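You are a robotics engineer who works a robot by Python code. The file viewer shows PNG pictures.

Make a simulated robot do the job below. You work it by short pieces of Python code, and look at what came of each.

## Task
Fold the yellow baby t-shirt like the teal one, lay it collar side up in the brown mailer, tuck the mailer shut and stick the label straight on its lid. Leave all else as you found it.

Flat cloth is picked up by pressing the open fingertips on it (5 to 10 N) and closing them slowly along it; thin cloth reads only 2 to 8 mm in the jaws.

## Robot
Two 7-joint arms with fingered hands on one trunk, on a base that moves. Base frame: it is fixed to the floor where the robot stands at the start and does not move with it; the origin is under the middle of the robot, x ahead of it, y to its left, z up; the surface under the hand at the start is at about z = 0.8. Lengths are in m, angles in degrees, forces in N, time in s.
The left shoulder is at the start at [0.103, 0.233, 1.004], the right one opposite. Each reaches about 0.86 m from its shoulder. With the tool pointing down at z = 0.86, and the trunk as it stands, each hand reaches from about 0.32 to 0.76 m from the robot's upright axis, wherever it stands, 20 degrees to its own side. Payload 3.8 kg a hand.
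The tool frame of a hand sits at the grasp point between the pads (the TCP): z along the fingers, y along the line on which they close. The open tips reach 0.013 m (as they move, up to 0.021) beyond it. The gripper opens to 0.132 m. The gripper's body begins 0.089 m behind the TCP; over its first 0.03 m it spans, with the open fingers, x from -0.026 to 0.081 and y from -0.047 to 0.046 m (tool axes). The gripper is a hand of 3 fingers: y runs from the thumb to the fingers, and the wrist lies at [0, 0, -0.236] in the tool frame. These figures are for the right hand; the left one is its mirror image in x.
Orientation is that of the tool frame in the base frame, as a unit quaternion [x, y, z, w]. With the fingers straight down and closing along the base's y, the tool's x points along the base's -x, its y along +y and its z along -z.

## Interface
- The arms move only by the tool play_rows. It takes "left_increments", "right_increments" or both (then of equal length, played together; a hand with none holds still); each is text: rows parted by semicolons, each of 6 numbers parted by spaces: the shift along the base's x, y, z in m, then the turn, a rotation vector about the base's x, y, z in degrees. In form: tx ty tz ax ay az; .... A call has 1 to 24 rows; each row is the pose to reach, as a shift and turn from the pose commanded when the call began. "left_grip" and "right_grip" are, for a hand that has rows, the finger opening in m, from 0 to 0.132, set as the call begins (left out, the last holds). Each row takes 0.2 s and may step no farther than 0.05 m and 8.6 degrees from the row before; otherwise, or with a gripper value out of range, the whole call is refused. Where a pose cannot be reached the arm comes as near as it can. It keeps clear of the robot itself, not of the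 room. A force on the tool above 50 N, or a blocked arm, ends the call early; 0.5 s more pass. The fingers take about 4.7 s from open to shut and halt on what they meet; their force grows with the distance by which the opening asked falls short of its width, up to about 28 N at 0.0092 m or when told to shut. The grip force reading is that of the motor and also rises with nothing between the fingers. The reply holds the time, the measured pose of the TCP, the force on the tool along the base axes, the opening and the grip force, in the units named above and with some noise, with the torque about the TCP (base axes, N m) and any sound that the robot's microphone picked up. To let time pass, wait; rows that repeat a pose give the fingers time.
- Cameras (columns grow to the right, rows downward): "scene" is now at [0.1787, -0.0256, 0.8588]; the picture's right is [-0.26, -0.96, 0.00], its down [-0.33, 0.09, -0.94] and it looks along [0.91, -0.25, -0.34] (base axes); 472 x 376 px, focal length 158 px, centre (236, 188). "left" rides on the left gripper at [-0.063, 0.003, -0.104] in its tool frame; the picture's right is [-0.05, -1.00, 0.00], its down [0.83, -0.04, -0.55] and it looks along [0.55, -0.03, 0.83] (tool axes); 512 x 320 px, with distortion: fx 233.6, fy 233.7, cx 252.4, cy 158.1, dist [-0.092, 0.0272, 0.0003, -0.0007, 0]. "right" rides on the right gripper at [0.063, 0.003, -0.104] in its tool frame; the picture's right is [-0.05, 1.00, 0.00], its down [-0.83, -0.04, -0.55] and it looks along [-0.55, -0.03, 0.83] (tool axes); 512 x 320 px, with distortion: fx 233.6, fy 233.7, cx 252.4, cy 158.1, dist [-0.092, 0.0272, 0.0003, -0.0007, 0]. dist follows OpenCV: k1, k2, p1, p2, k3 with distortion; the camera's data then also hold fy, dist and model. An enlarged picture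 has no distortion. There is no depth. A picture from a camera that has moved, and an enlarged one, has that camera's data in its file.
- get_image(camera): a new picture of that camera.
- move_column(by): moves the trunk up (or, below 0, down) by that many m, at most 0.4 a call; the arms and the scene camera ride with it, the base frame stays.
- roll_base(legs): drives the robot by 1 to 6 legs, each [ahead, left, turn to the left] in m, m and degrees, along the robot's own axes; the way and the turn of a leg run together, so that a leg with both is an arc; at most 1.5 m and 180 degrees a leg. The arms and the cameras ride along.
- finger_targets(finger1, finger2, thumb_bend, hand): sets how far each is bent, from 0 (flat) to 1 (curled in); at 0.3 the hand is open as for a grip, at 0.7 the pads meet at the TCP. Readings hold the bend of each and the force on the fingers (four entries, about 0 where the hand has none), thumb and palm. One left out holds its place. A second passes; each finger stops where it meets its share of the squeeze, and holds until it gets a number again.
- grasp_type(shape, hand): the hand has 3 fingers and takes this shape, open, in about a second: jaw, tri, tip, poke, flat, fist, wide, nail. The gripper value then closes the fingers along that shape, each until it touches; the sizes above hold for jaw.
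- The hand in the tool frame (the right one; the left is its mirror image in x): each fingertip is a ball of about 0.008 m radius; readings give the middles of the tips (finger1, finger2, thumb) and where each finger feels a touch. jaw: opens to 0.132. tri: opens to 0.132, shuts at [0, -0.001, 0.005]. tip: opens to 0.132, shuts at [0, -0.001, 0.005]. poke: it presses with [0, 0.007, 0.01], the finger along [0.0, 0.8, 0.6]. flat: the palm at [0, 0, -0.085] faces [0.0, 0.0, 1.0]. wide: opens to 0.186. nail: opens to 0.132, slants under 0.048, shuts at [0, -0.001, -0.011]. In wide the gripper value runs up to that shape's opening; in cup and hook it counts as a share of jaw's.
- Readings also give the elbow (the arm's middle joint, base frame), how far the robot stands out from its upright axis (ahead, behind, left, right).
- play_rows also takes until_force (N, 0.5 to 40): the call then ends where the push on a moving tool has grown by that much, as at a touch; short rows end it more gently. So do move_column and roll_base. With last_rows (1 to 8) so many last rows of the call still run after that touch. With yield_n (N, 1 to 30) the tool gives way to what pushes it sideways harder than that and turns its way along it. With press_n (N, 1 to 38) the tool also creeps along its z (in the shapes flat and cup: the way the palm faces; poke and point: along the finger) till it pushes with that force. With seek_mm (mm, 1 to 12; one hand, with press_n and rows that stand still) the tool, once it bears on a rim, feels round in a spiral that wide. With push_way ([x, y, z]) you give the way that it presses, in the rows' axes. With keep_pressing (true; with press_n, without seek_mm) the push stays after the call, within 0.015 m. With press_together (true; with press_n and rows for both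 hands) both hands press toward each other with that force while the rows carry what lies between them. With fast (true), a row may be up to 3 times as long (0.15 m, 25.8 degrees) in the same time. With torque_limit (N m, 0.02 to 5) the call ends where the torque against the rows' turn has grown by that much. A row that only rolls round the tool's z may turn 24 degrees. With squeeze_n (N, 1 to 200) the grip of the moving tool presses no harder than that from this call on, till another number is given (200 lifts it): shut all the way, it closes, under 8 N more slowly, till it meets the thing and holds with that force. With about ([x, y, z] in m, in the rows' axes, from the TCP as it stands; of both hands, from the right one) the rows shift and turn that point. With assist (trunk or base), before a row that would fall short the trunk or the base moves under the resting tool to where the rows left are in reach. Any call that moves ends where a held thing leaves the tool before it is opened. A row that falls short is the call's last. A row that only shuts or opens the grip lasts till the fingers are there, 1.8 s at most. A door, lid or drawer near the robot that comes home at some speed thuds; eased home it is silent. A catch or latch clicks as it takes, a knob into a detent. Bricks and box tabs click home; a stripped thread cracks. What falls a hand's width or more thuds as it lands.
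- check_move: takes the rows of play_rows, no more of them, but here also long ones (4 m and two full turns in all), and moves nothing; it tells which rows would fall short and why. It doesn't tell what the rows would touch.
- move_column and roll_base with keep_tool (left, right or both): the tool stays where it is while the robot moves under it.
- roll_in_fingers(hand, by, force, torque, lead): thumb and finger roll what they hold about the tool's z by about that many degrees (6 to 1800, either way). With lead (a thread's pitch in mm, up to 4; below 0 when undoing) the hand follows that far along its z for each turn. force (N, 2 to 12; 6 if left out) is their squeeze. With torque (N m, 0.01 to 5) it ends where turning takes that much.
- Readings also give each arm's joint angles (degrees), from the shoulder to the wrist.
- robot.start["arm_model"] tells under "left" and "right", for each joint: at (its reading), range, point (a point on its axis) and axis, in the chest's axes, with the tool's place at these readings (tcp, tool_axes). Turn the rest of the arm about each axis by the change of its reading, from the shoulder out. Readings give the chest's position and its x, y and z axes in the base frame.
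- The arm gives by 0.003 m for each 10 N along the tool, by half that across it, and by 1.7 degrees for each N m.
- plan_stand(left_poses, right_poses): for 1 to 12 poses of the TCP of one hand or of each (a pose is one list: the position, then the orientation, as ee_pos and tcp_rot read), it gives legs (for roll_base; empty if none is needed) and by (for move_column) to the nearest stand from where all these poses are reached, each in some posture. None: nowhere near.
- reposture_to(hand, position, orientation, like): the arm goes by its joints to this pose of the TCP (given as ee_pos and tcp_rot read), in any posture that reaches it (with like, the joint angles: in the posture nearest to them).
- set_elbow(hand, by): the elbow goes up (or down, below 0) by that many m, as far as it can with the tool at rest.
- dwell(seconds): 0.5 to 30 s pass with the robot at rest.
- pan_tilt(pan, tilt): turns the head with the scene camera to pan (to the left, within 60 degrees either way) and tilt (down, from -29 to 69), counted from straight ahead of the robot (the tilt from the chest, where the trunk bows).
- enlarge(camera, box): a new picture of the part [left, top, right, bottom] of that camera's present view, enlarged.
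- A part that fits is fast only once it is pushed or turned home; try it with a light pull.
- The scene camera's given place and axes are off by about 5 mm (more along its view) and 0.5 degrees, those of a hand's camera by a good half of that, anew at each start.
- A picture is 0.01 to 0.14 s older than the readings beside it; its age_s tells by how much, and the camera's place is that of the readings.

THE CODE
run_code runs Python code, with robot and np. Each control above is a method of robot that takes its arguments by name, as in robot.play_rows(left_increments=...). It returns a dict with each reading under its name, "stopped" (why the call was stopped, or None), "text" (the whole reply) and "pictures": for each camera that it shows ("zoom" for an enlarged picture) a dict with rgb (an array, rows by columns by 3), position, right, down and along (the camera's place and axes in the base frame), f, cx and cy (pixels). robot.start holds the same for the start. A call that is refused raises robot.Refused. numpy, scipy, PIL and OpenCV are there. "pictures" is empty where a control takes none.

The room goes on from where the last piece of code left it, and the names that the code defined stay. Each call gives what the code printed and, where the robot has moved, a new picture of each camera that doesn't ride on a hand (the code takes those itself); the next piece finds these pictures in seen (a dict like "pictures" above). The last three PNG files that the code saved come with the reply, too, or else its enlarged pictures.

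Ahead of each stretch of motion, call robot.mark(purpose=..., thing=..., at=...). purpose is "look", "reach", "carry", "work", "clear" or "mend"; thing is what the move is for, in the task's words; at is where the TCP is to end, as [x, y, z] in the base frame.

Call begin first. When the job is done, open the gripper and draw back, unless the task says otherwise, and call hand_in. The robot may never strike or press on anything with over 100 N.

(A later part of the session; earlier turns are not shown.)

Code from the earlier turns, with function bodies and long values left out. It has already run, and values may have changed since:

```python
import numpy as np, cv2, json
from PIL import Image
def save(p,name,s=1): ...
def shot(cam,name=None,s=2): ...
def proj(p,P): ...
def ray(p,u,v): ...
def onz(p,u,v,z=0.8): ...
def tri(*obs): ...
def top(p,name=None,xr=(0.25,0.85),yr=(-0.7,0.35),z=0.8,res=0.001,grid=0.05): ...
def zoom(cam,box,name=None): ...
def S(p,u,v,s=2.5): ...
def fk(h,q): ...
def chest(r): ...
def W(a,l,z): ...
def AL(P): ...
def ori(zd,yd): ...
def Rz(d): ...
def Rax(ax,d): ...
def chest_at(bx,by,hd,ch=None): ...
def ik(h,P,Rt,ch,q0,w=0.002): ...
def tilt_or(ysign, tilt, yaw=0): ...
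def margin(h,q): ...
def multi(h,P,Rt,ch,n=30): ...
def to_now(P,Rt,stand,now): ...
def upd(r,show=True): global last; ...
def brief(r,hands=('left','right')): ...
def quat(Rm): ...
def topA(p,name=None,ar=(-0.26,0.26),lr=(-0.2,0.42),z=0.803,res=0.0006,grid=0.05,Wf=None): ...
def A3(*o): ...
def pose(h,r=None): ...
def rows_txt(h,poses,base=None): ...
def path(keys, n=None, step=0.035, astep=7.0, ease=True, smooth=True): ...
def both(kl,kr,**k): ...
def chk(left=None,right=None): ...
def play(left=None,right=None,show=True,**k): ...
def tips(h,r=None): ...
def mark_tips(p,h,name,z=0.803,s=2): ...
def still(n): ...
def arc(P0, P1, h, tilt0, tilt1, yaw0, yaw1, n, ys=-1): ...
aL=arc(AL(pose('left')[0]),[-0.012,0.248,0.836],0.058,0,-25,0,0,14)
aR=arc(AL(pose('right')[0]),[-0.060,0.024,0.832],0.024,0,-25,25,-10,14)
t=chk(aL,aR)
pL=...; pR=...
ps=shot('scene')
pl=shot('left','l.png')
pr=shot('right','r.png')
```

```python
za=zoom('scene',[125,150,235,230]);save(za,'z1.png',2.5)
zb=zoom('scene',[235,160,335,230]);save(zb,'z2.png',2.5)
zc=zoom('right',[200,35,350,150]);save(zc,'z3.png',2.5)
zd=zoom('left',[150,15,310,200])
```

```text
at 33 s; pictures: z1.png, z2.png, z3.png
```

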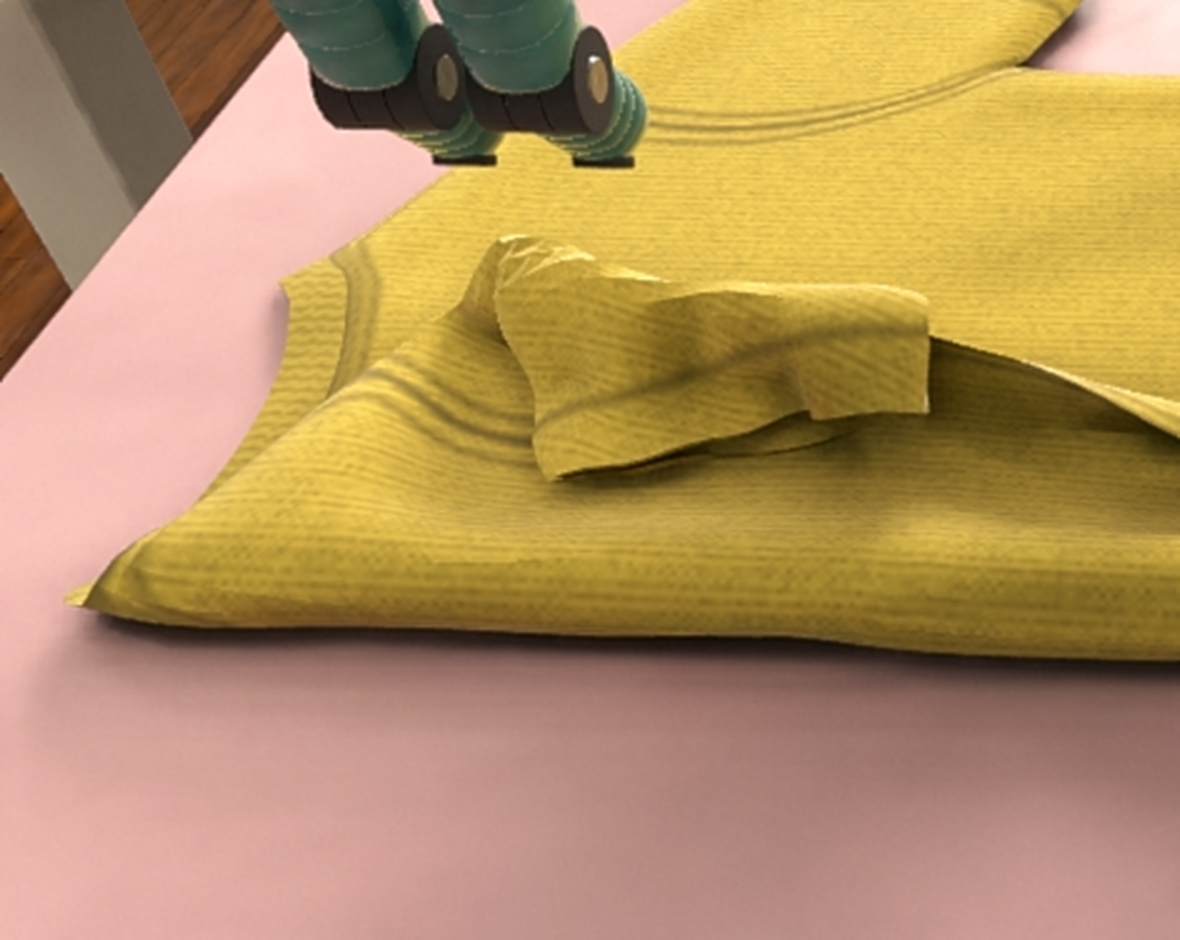

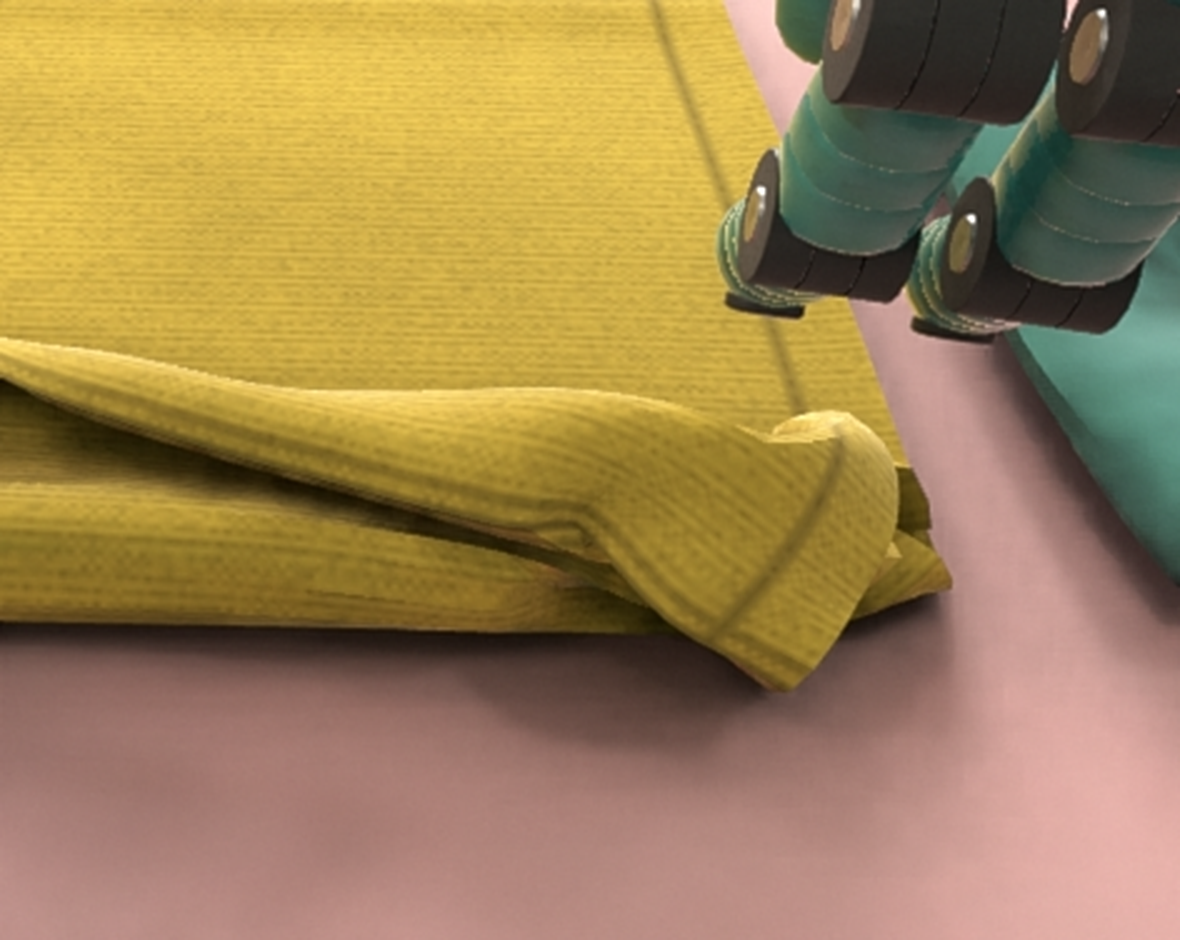

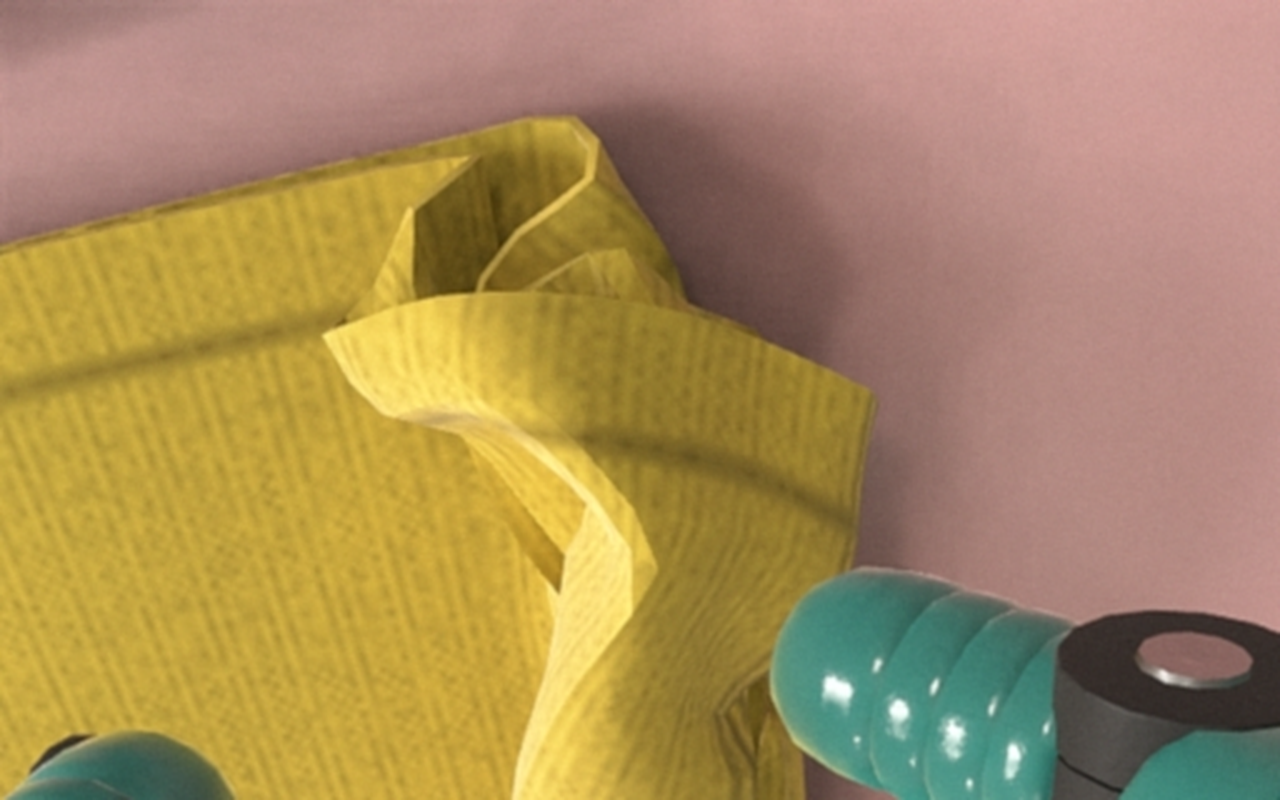

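```python
CAL={'left':np.array([0.0022,0.0035,0]),'right':np.array([-0.0027,-0.005,0]),'scene':np.zeros(3)}
def cal(p,cam):
    q=dict(p);c=CAL[cam];q['position']=np.array(p['position'])+c[0]*np.array(p['right'])+c[1]*np.array(p['down'])+c[2]*np.array(p['along']);return q
print('corner',A3(S(zb,787,690),S(cal(zc,'right'),876,397)),A3(S(zb,787,690),S(cal(zc,'right'),876,397),S(cal(pl,'left'),356,510,2)))
print('hem seam on side',A3(S(zb,712,640),S(cal(zc,'right'),857,528)))
print('fold corner',A3(S(zb,951,585),S(cal(zc,'right'),575,117)))
print('far hem',A3(S(cal(pl,'left'),634,536,2),S(cal(pr,'right'),130,209,2),S(ps,300.5*2.5,155*2.5)))
print('sleeve tip',A3(S(za,555,480),S(cal(pl,'left'),396,150,2)))
print('sleeve low',A3(S(za,928,413),S(cal(pr,'right'),581,532,2)))
save(zd,'z1.png',2.5)
ze=zoom('right',[230,220,330,305]);save(ze,'z2.png',2.5)
```

```text
corner (array([-0.0909,  0.0241,  0.8089]), [0.003, 0.003]) (array([-0.0921,  0.0244,  0.8099]), [0.0034, 0.003, 0.0016])
hem seam on side (array([-0.0868,  0.0364,  0.815 ]), [0.0026, 0.0026])
fold corner (array([-0.0631, -0.0108,  0.8014]), [0.0032, 0.0032])
far hem (array([ 0.1067, -0.0146,  0.8031]), [0.0028, 0.0027, 0.003])
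sleeve tip (array([-0.0481,  0.2613,  0.8111]), [0.0001, 0.0001])
sleeve low (array([-0.0525,  0.1896,  0.8428]), [0.0051, 0.0051])
at 33 s; pictures: z1.png, z2.png
```

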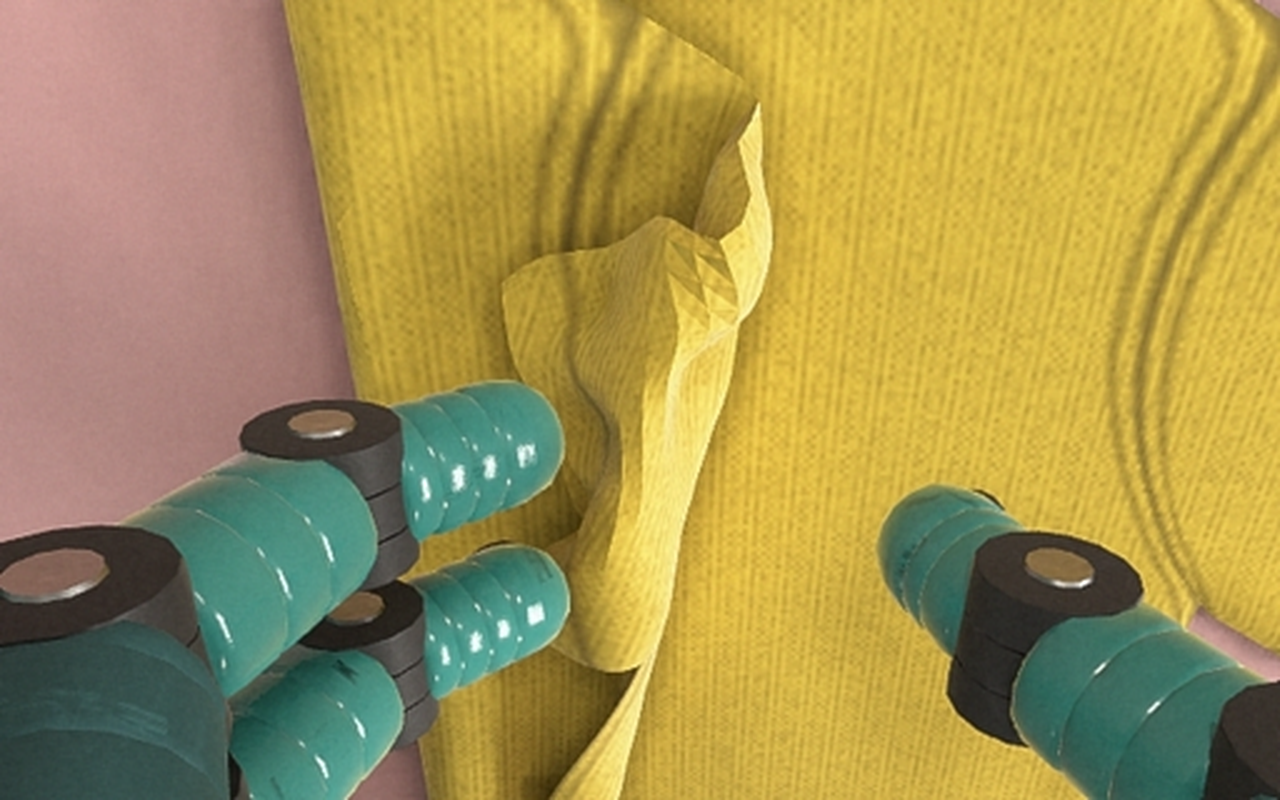

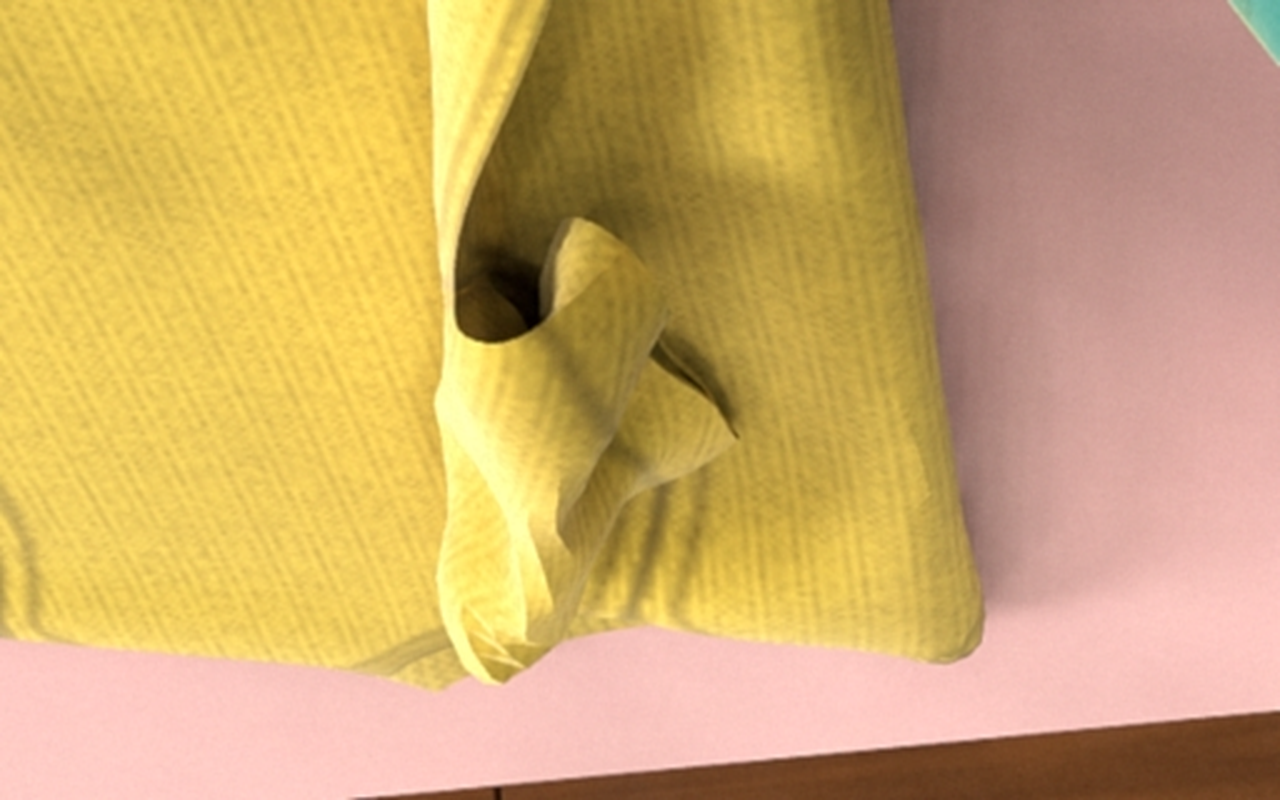

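```python
def dens(pts,n=30):
    pts=np.array(pts,float);return np.concatenate([np.linspace(pts[i],pts[i+1],n) for i in range(len(pts)-1)])
def curve3(pa,ptsa,sa,pb,ptsb,sb):
    B=dens(ptsb)
    for u,v in ptsa:
        res=[tri(S(pa,u,v,sa),S(pb,x,y,sb)) for x,y in B];i=int(np.argmin([sum(r[1]) for r in res]))
        print((u,v),AL(res[i][0]),res[i][1],B[i].round())
zf=zoom('right',[215,60,335,300]);save(zf,'z1.png',2.5)
topA(cal(pl,'left'),'tl.png',ar=(-0.15,0.2),lr=(-0.05,0.38),z=0.807,res=0.0004)
topA(cal(pr,'right'),'tr.png',ar=(-0.15,0.2),lr=(-0.05,0.38),z=0.807,res=0.0004)
curve3(zb,[(0,378),(150,435),(300,480),(450,520),(590,548)],2.5,cal(pr,'right'),[(522,490),(530,455),(548,400),(568,345),(585,295),(592,270)],2)
```

```text
(0, 378) [-0.0353  0.1465  0.8152] [0.0002, 0.0002] [536. 436.]
(150, 435) [-0.0467  0.1209  0.8141] [0.0002, 0.0002] [549. 396.]
(300, 480) [-0.0569  0.0974  0.8163] [0.0002, 0.0002] [562. 360.]
(450, 520) [-0.0662  0.0751  0.8187] [0.0002, 0.0002] [576. 321.]
(590, 548) [-0.0735  0.0555  0.8218] [0.0, 0.0] [589. 282.]
at 33 s; pictures: z1.png, tl.png, tr.png
```

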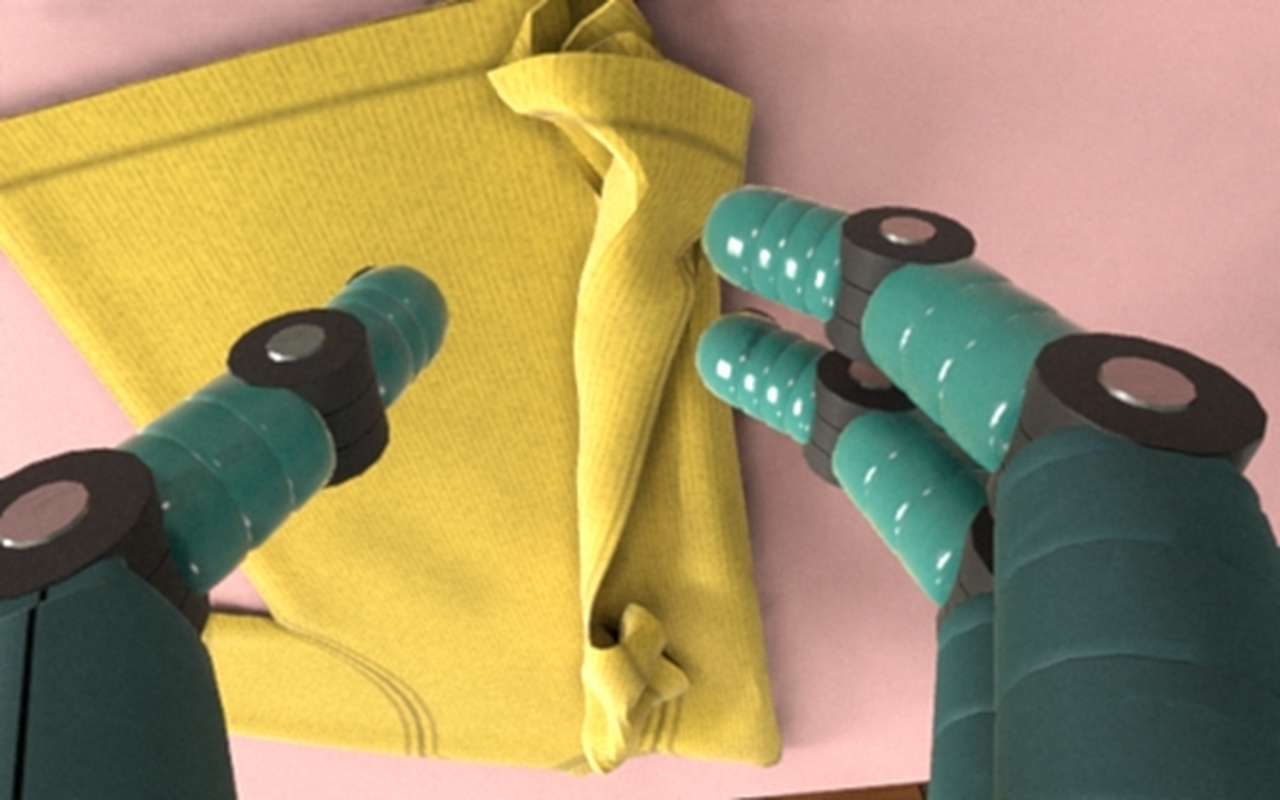

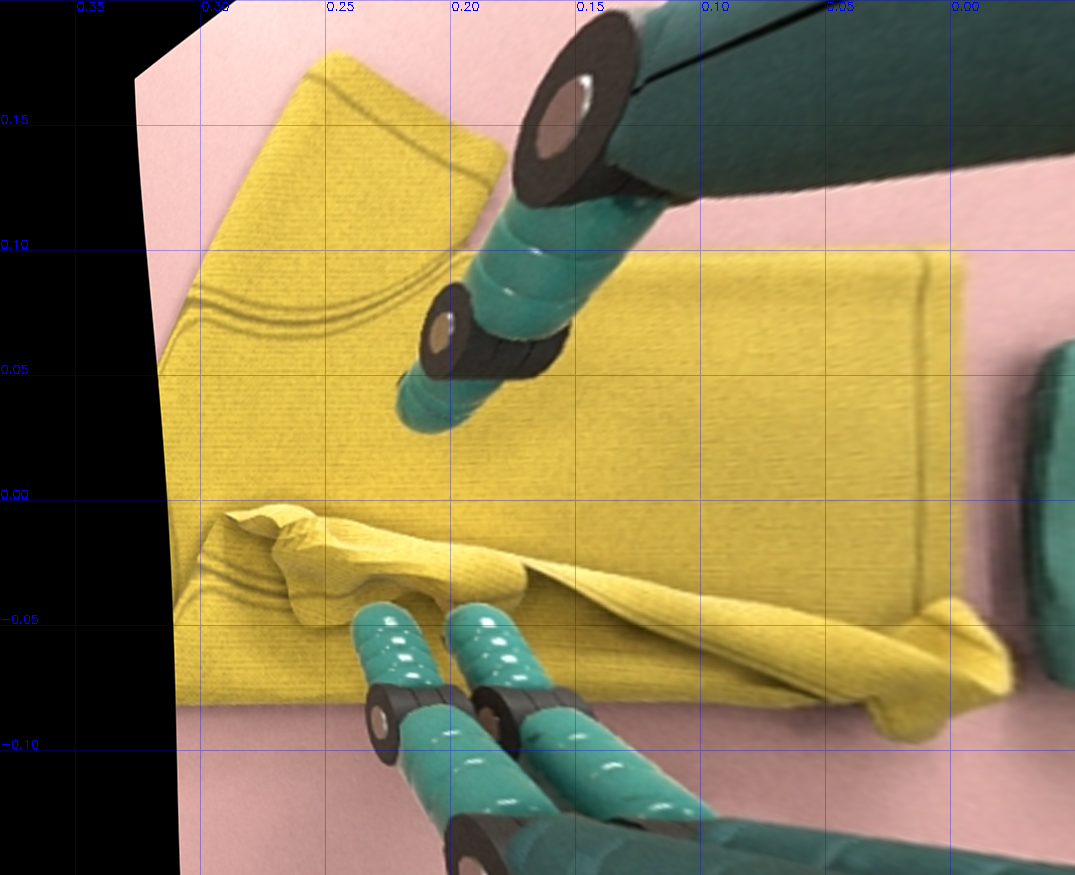

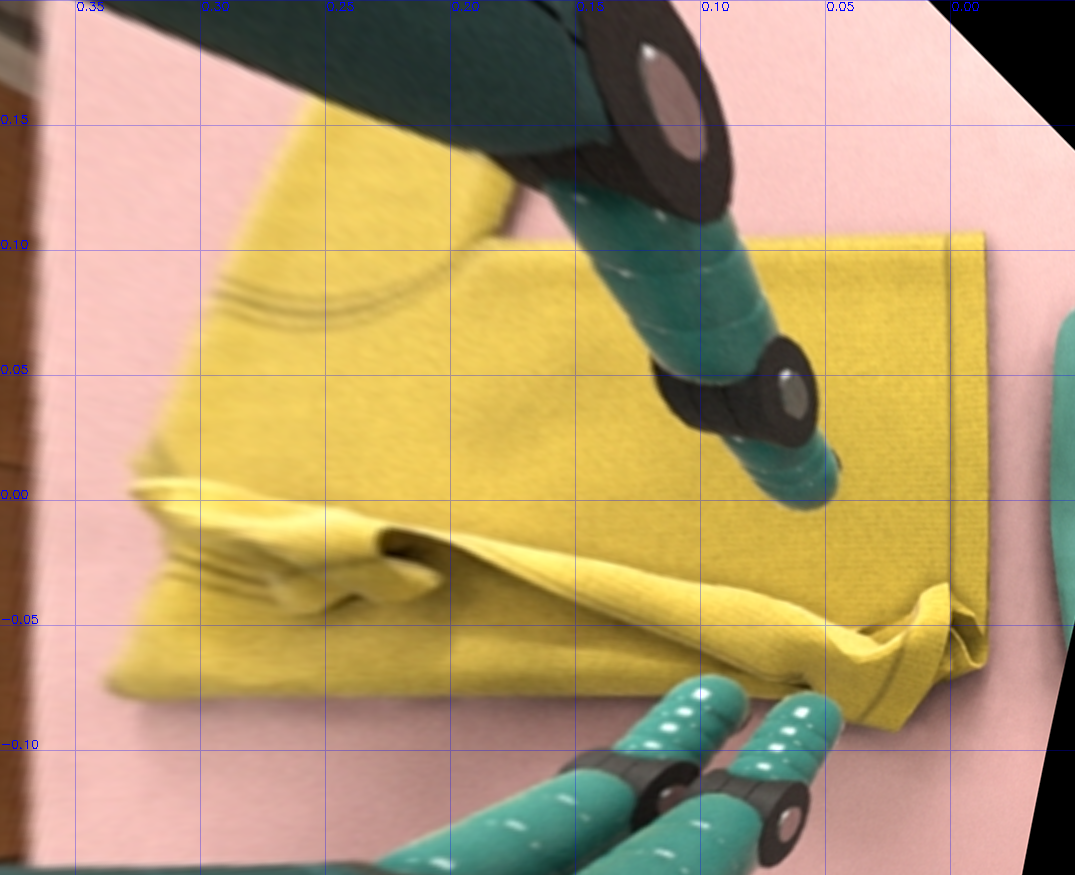

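```python
def by_pt(P,Rm,off): return (np.array(P)-Rm@np.array(off),Rm)
def tor(tilt,yaw,ys=-1): return Rz(yaw)@tilt_or(ys,tilt,0)
FT=[0,0.029,0.005]
RLs=tor(24,0);RRs=tor(24,-15)
kL=[pose('left'),by_pt(W(-0.070,0.248,0.84),RLs,FT),by_pt(W(-0.064,0.248,0.8178),RLs,FT)]
kR=[pose('right'),by_pt(W(-0.075,0.118,0.85),RRs,FT),by_pt(W(-0.068,0.120,0.8185),RRs,FT)]
pL,pR=both(kL,kR,step=0.025)
sL=path([kL[-1],by_pt(W(-0.04,0.247,0.8175),RLs,FT),by_pt(W(0.0,0.245,0.8175),RLs,FT),by_pt(W(0.02,0.243,0.8175),RLs,FT)],n=12,ease=False)
sR=path([kR[-1],by_pt(W(-0.040,0.112,0.8175),RRs,FT),by_pt(W(-0.028,0.07,0.8185),RRs,FT),by_pt(W(-0.026,0.028,0.820),RRs,FT)],n=12,ease=False)
print(len(pL));t=chk(pL+sL,pR+sR)
```

```text
6
every row is in reach
left fingertips at the last pose, as now bent (base frame): [[0.596, 0.101, 0.818], [0.592, 0.077, 0.817], [0.646, 0.081, 0.842]]
right fingertips at the last pose, as now bent (base frame): [[0.515, -0.129, 0.821], [0.524, -0.107, 0.821], [0.567, -0.138, 0.845]]
at 33 s; pictures: scene
```

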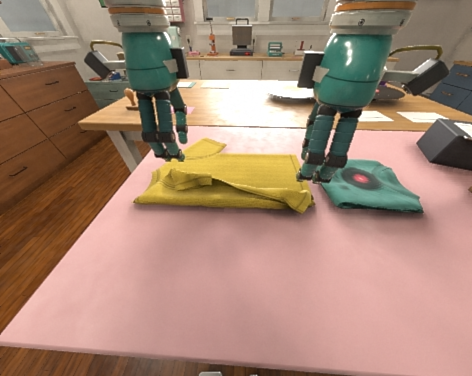

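```python
robot.mark(purpose="mend",thing="yellow t-shirt, stroke the curled edges flat",at=sL[-1][0].tolist())
play(pL,pR)
ps0=shot('scene');pl0=shot('left');pr0=shot('right')
play(sL,sR)
ps=shot('scene');pl=shot('left');pr=shot('right')
def mosaic(ims,name,w=2):
    ims=[np.asarray(i['rgb'] if isinstance(i,dict) else i) for i in ims]
    H=max(i.shape[0] for i in ims);Wd=max(i.shape[1] for i in ims);n=len(ims);h=(n+w-1)//w
    M=np.zeros((H*h,Wd*w,3),np.uint8)
    for k,i in enumerate(ims): M[(k//w)*H:(k//w)*H+i.shape[0],(k%w)*Wd:(k%w)*Wd+i.shape[1]]=i
    Image.fromarray(M).resize((int(M.shape[1]*1.3),int(M.shape[0]*1.3)),Image.LANCZOS).save(name)
mosaic([pl0,pr0,pl,pr],'m.png');topA(ps,'ts.png')
```

```text
t 34.7 stopped: None | base [0.1126, 0.0389, -7.7] chest [0.0973, 0.0407, 1.1808]
  left [0.5351, 0.1016, 0.8337] AL [-0.0394  0.2475  0.8337] F [1.0, 0.6, 0.5] w 0.0403 gf 0.0 ff [0.0, 0.0, 0.1, 0.0, 0.1, 0.0] q [81, 51, -92, 125, -134, 75, 101]
  right [0.5127, -0.0302, 0.8351] AL [-0.0437  0.1139  0.8351] F [-0.5, 1.3, -0.6] w 0.0406 gf 0.1 ff [0.1, 0.0, 0.0, 0.0, 0.0, 0.0] q [81, 28, -85, 110, 50, -91, -63]
  > left joints allow a turn about the tool's z of: [320.0, -120.0]
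  > right joints allow a turn about the tool's z of: [270.0, -150.0]
t 37.5 stopped: None | base [0.1126, 0.0389, -7.7] chest [0.0973, 0.0402, 1.1807]
  left [0.6165, 0.0853, 0.8339] AL [0.0435 0.2424 0.8339] F [0.8, 0.5, 0.6] w 0.0403 gf 0.0 ff [0.1, 0.1, 0.1, 0.1, 0.0, 0.0] q [83, 48, -91, 107, -126, 67, 88]
  right [0.5408, -0.1275, 0.8357] AL [-0.0026  0.0213  0.8357] F [-0.6, 1.5, -0.8] w 0.0406 gf 0.1 ff [0.0, 0.0, 0.0, 0.0, 0.0, 0.0] q [78, 44, -85, 114, 50, -83, -73]
  > left joints allow a turn about the tool's z of: [300.0, -130.0]
  > right joints allow a turn about the tool's z of: [320.0, -140.0]
at 38 s; pictures: scene, m.png, ts.png
```

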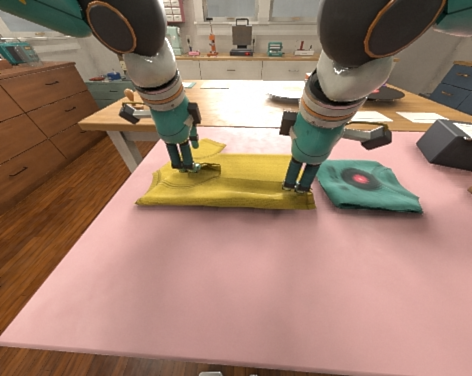

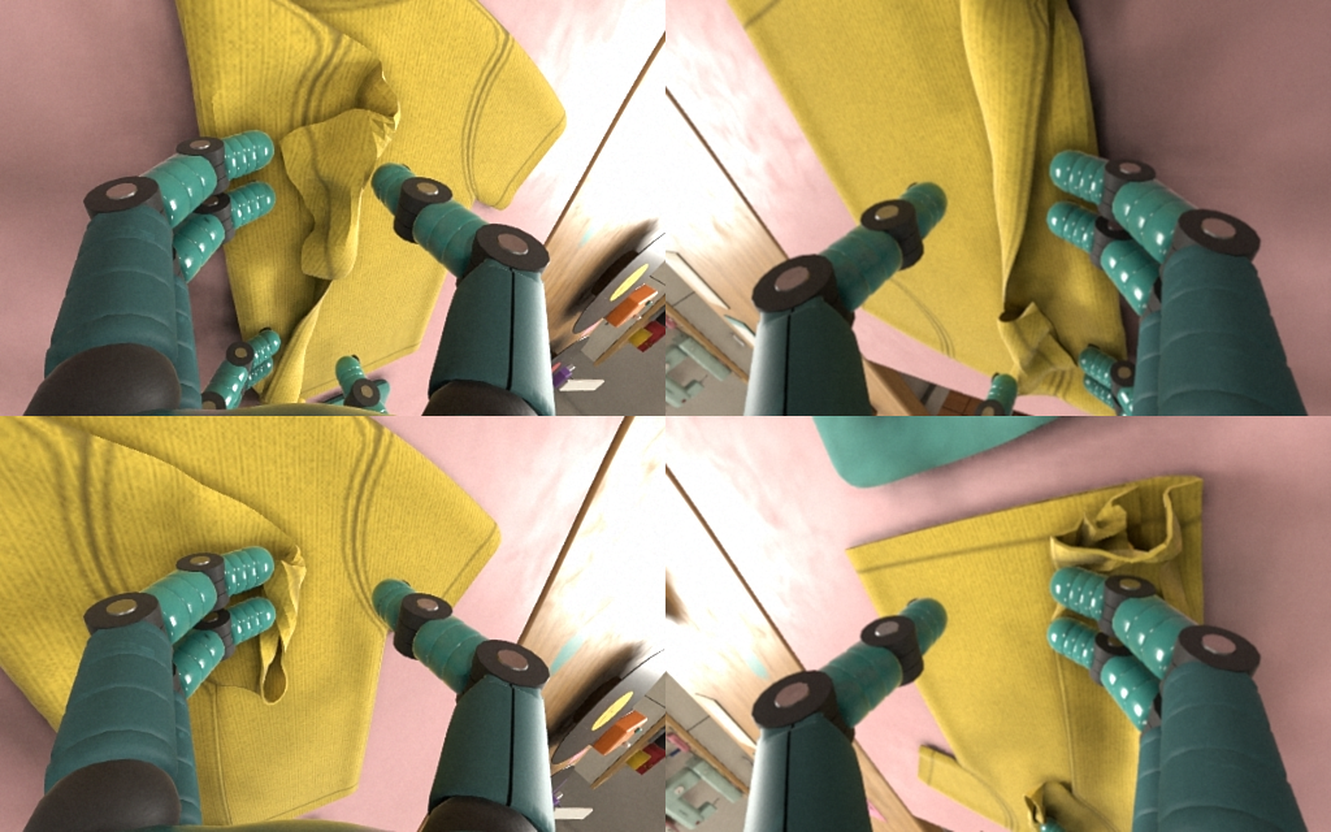

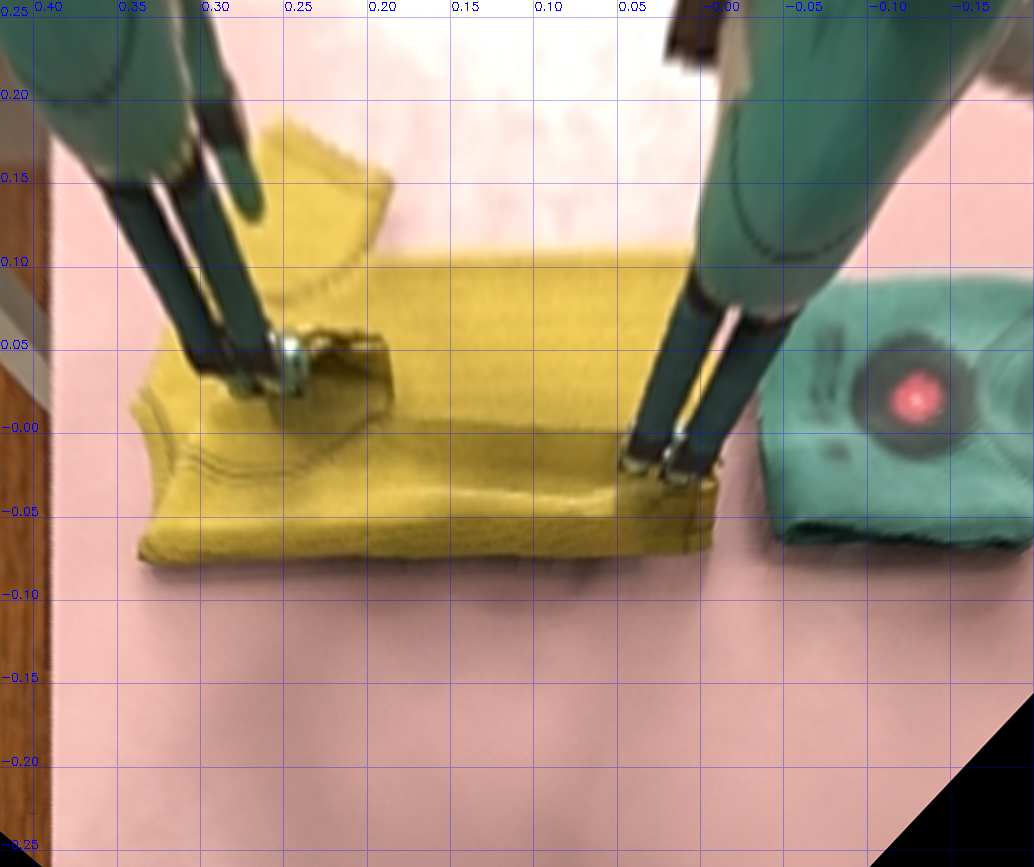

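```python
save(zoom('right',[270,30,440,170]),'z1.png',2);save(zoom('left',[130,70,300,240]),'z2.png',2);save(zoom('scene',[260,165,330,225]),'z3.png',2)
```

```text
at 38 s; pictures: z1.png, z2.png, z3.png
```

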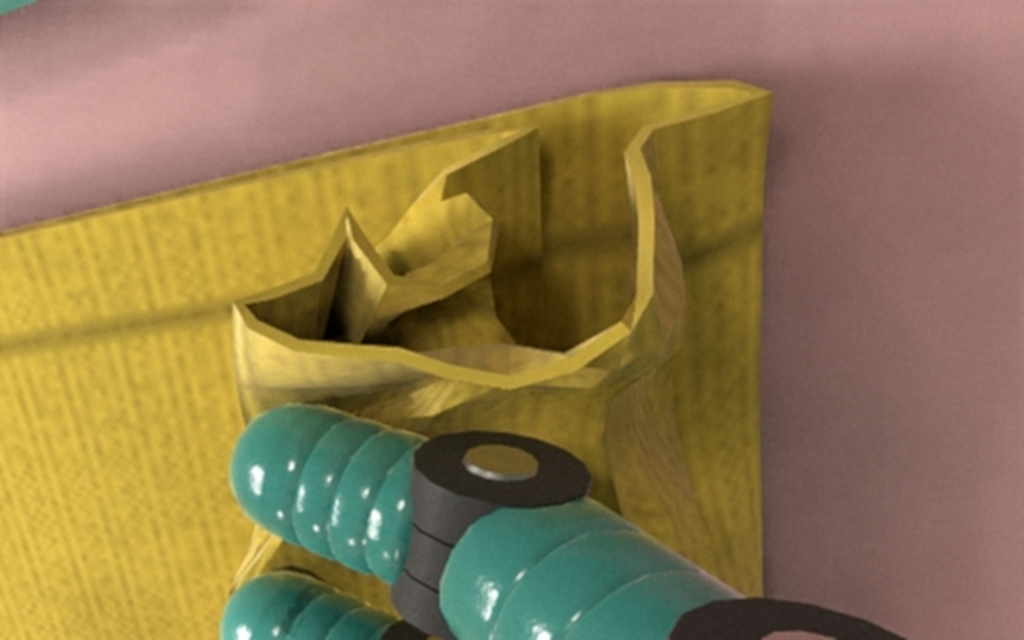

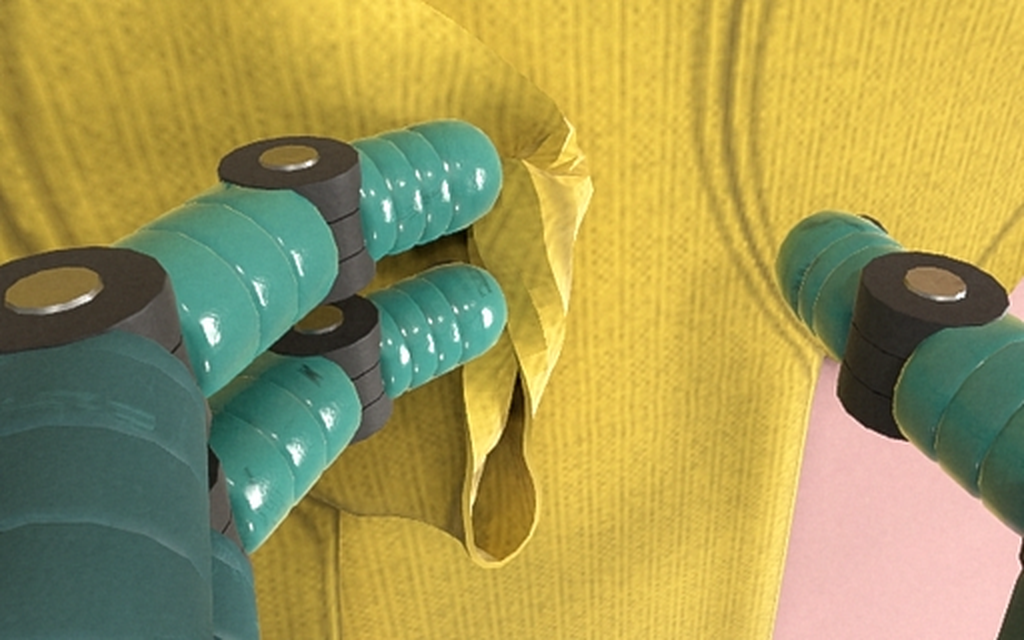

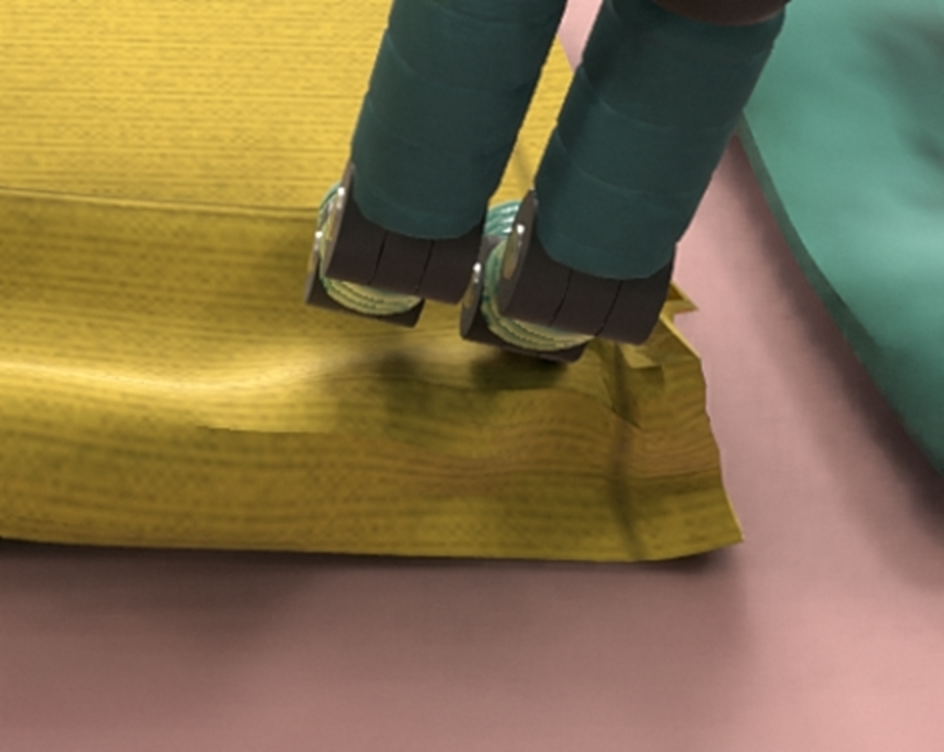

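```python
robot.mark(purpose="mend",thing="yellow t-shirt, stroke the curled edges flat",at=W(0.07,0.23,0.86).tolist())
sL=path([pose('left'),by_pt(W(0.045,0.232,0.8172),RLs,FT),by_pt(W(0.075,0.222,0.8172),RLs,FT)],n=6,ease=False)
sR=path([pose('right'),by_pt(W(-0.014,0.006,0.818),RRs,FT),by_pt(W(0.012,-0.004,0.8172),RRs,FT)],n=6,ease=False)
uL=path([sL[-1],(W(0.06,0.245,0.87),tor(12,0))],n=3);uR=path([sR[-1],(W(0.02,0.02,0.87),tor(12,-8))],n=3)
play(sL+uL,sR+uR)
ps=shot('scene');pl=shot('left','l.png');pr=shot('right','r.png');topA(ps,'ts.png',z=0.807)
```

```text
t 39.8 stopped: None | base [0.1126, 0.0389, -7.7] chest [0.0975, 0.0408, 1.1804]
  left [0.6337, 0.0865, 0.8706] AL [0.0604 0.246  0.8706] F [0.9, 0.9, 0.4] w 0.0403 gf 0.0 ff [0.0, 0.0, 0.0, 0.0, 0.1, 0.1] q [88, 48, -86, 96, -104, 69, 71]
  right [0.5628, -0.1312, 0.8708] AL [0.0197 0.0207 0.8708] F [-0.8, 2.3, -1.1] w 0.0406 gf 0.1 ff [0.1, 0.0, 0.1, 0.0, 0.0, 0.0] q [83, 47, -80, 105, 70, -78, -94]
  > left joints allow a turn about the tool's z of: [240.0, -100.0]
  > right joints allow a turn about the tool's z of: [290.0, -80.0]
at 40 s; pictures: scene, l.png, r.png, ts.png
```

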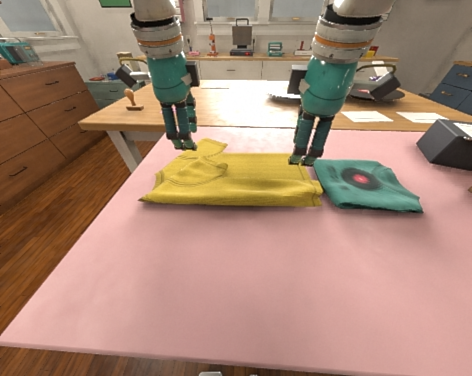

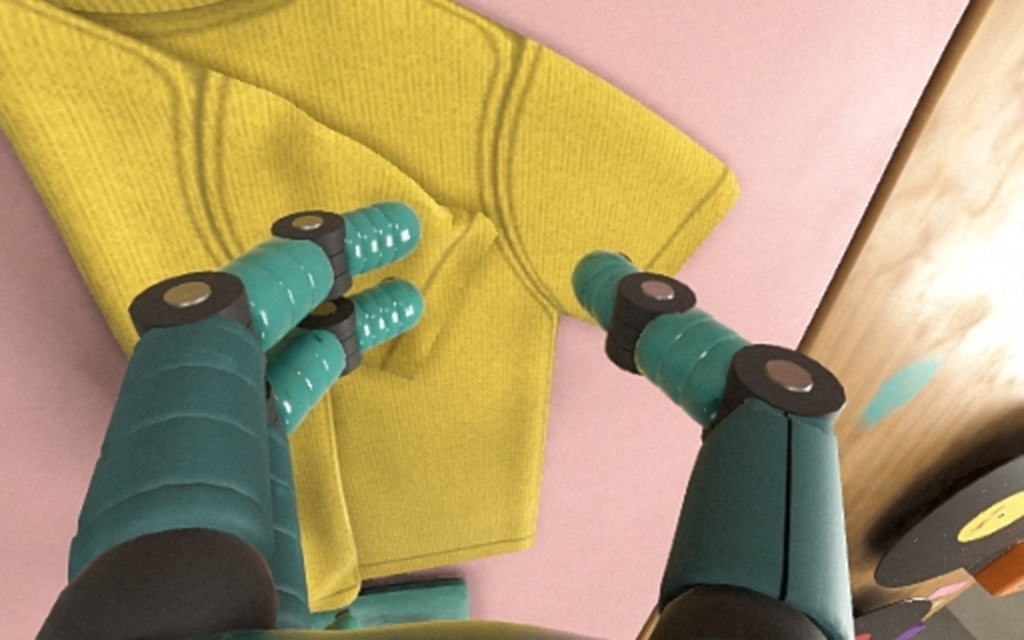

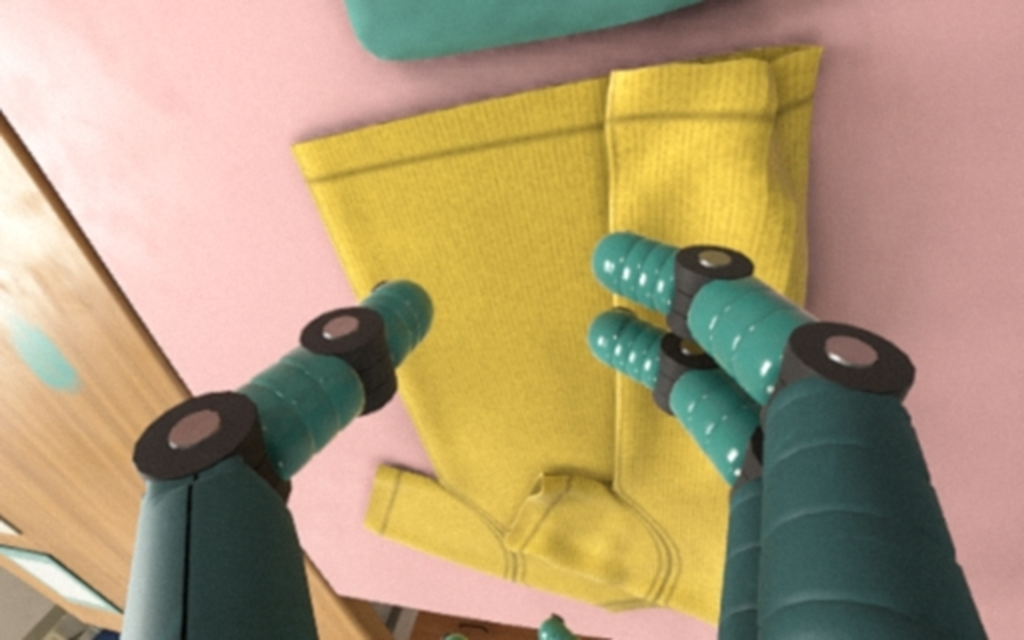

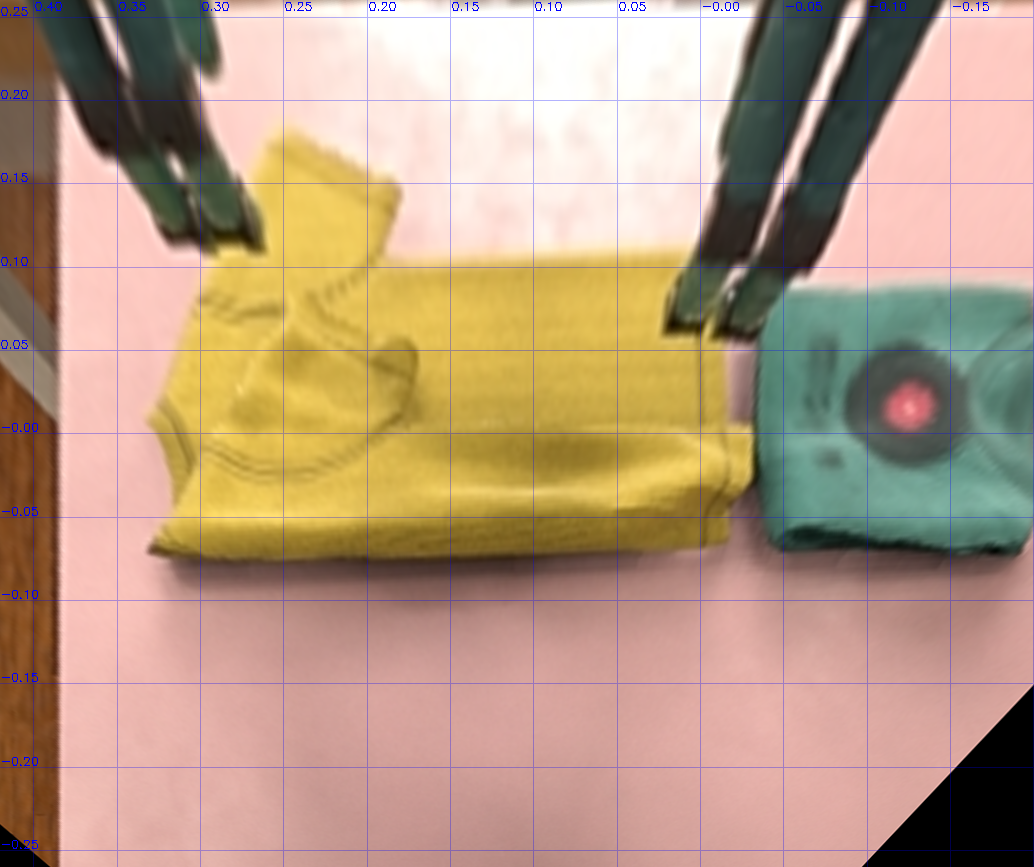

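```python
topA(pl,'tl.png',ar=(-0.12,0.22),lr=(-0.07,0.38),z=0.806,res=0.0004)
topA(pr,'tr.png',ar=(-0.12,0.22),lr=(-0.07,0.38),z=0.806,res=0.0004)
zs=zoom('scene',[130,130,335,225]);topA(zs,'ts.png',ar=(-0.12,0.22),lr=(-0.07,0.38),z=0.806,res=0.0004)
```

```text
at 40 s; pictures: tl.png, tr.png, ts.png
```

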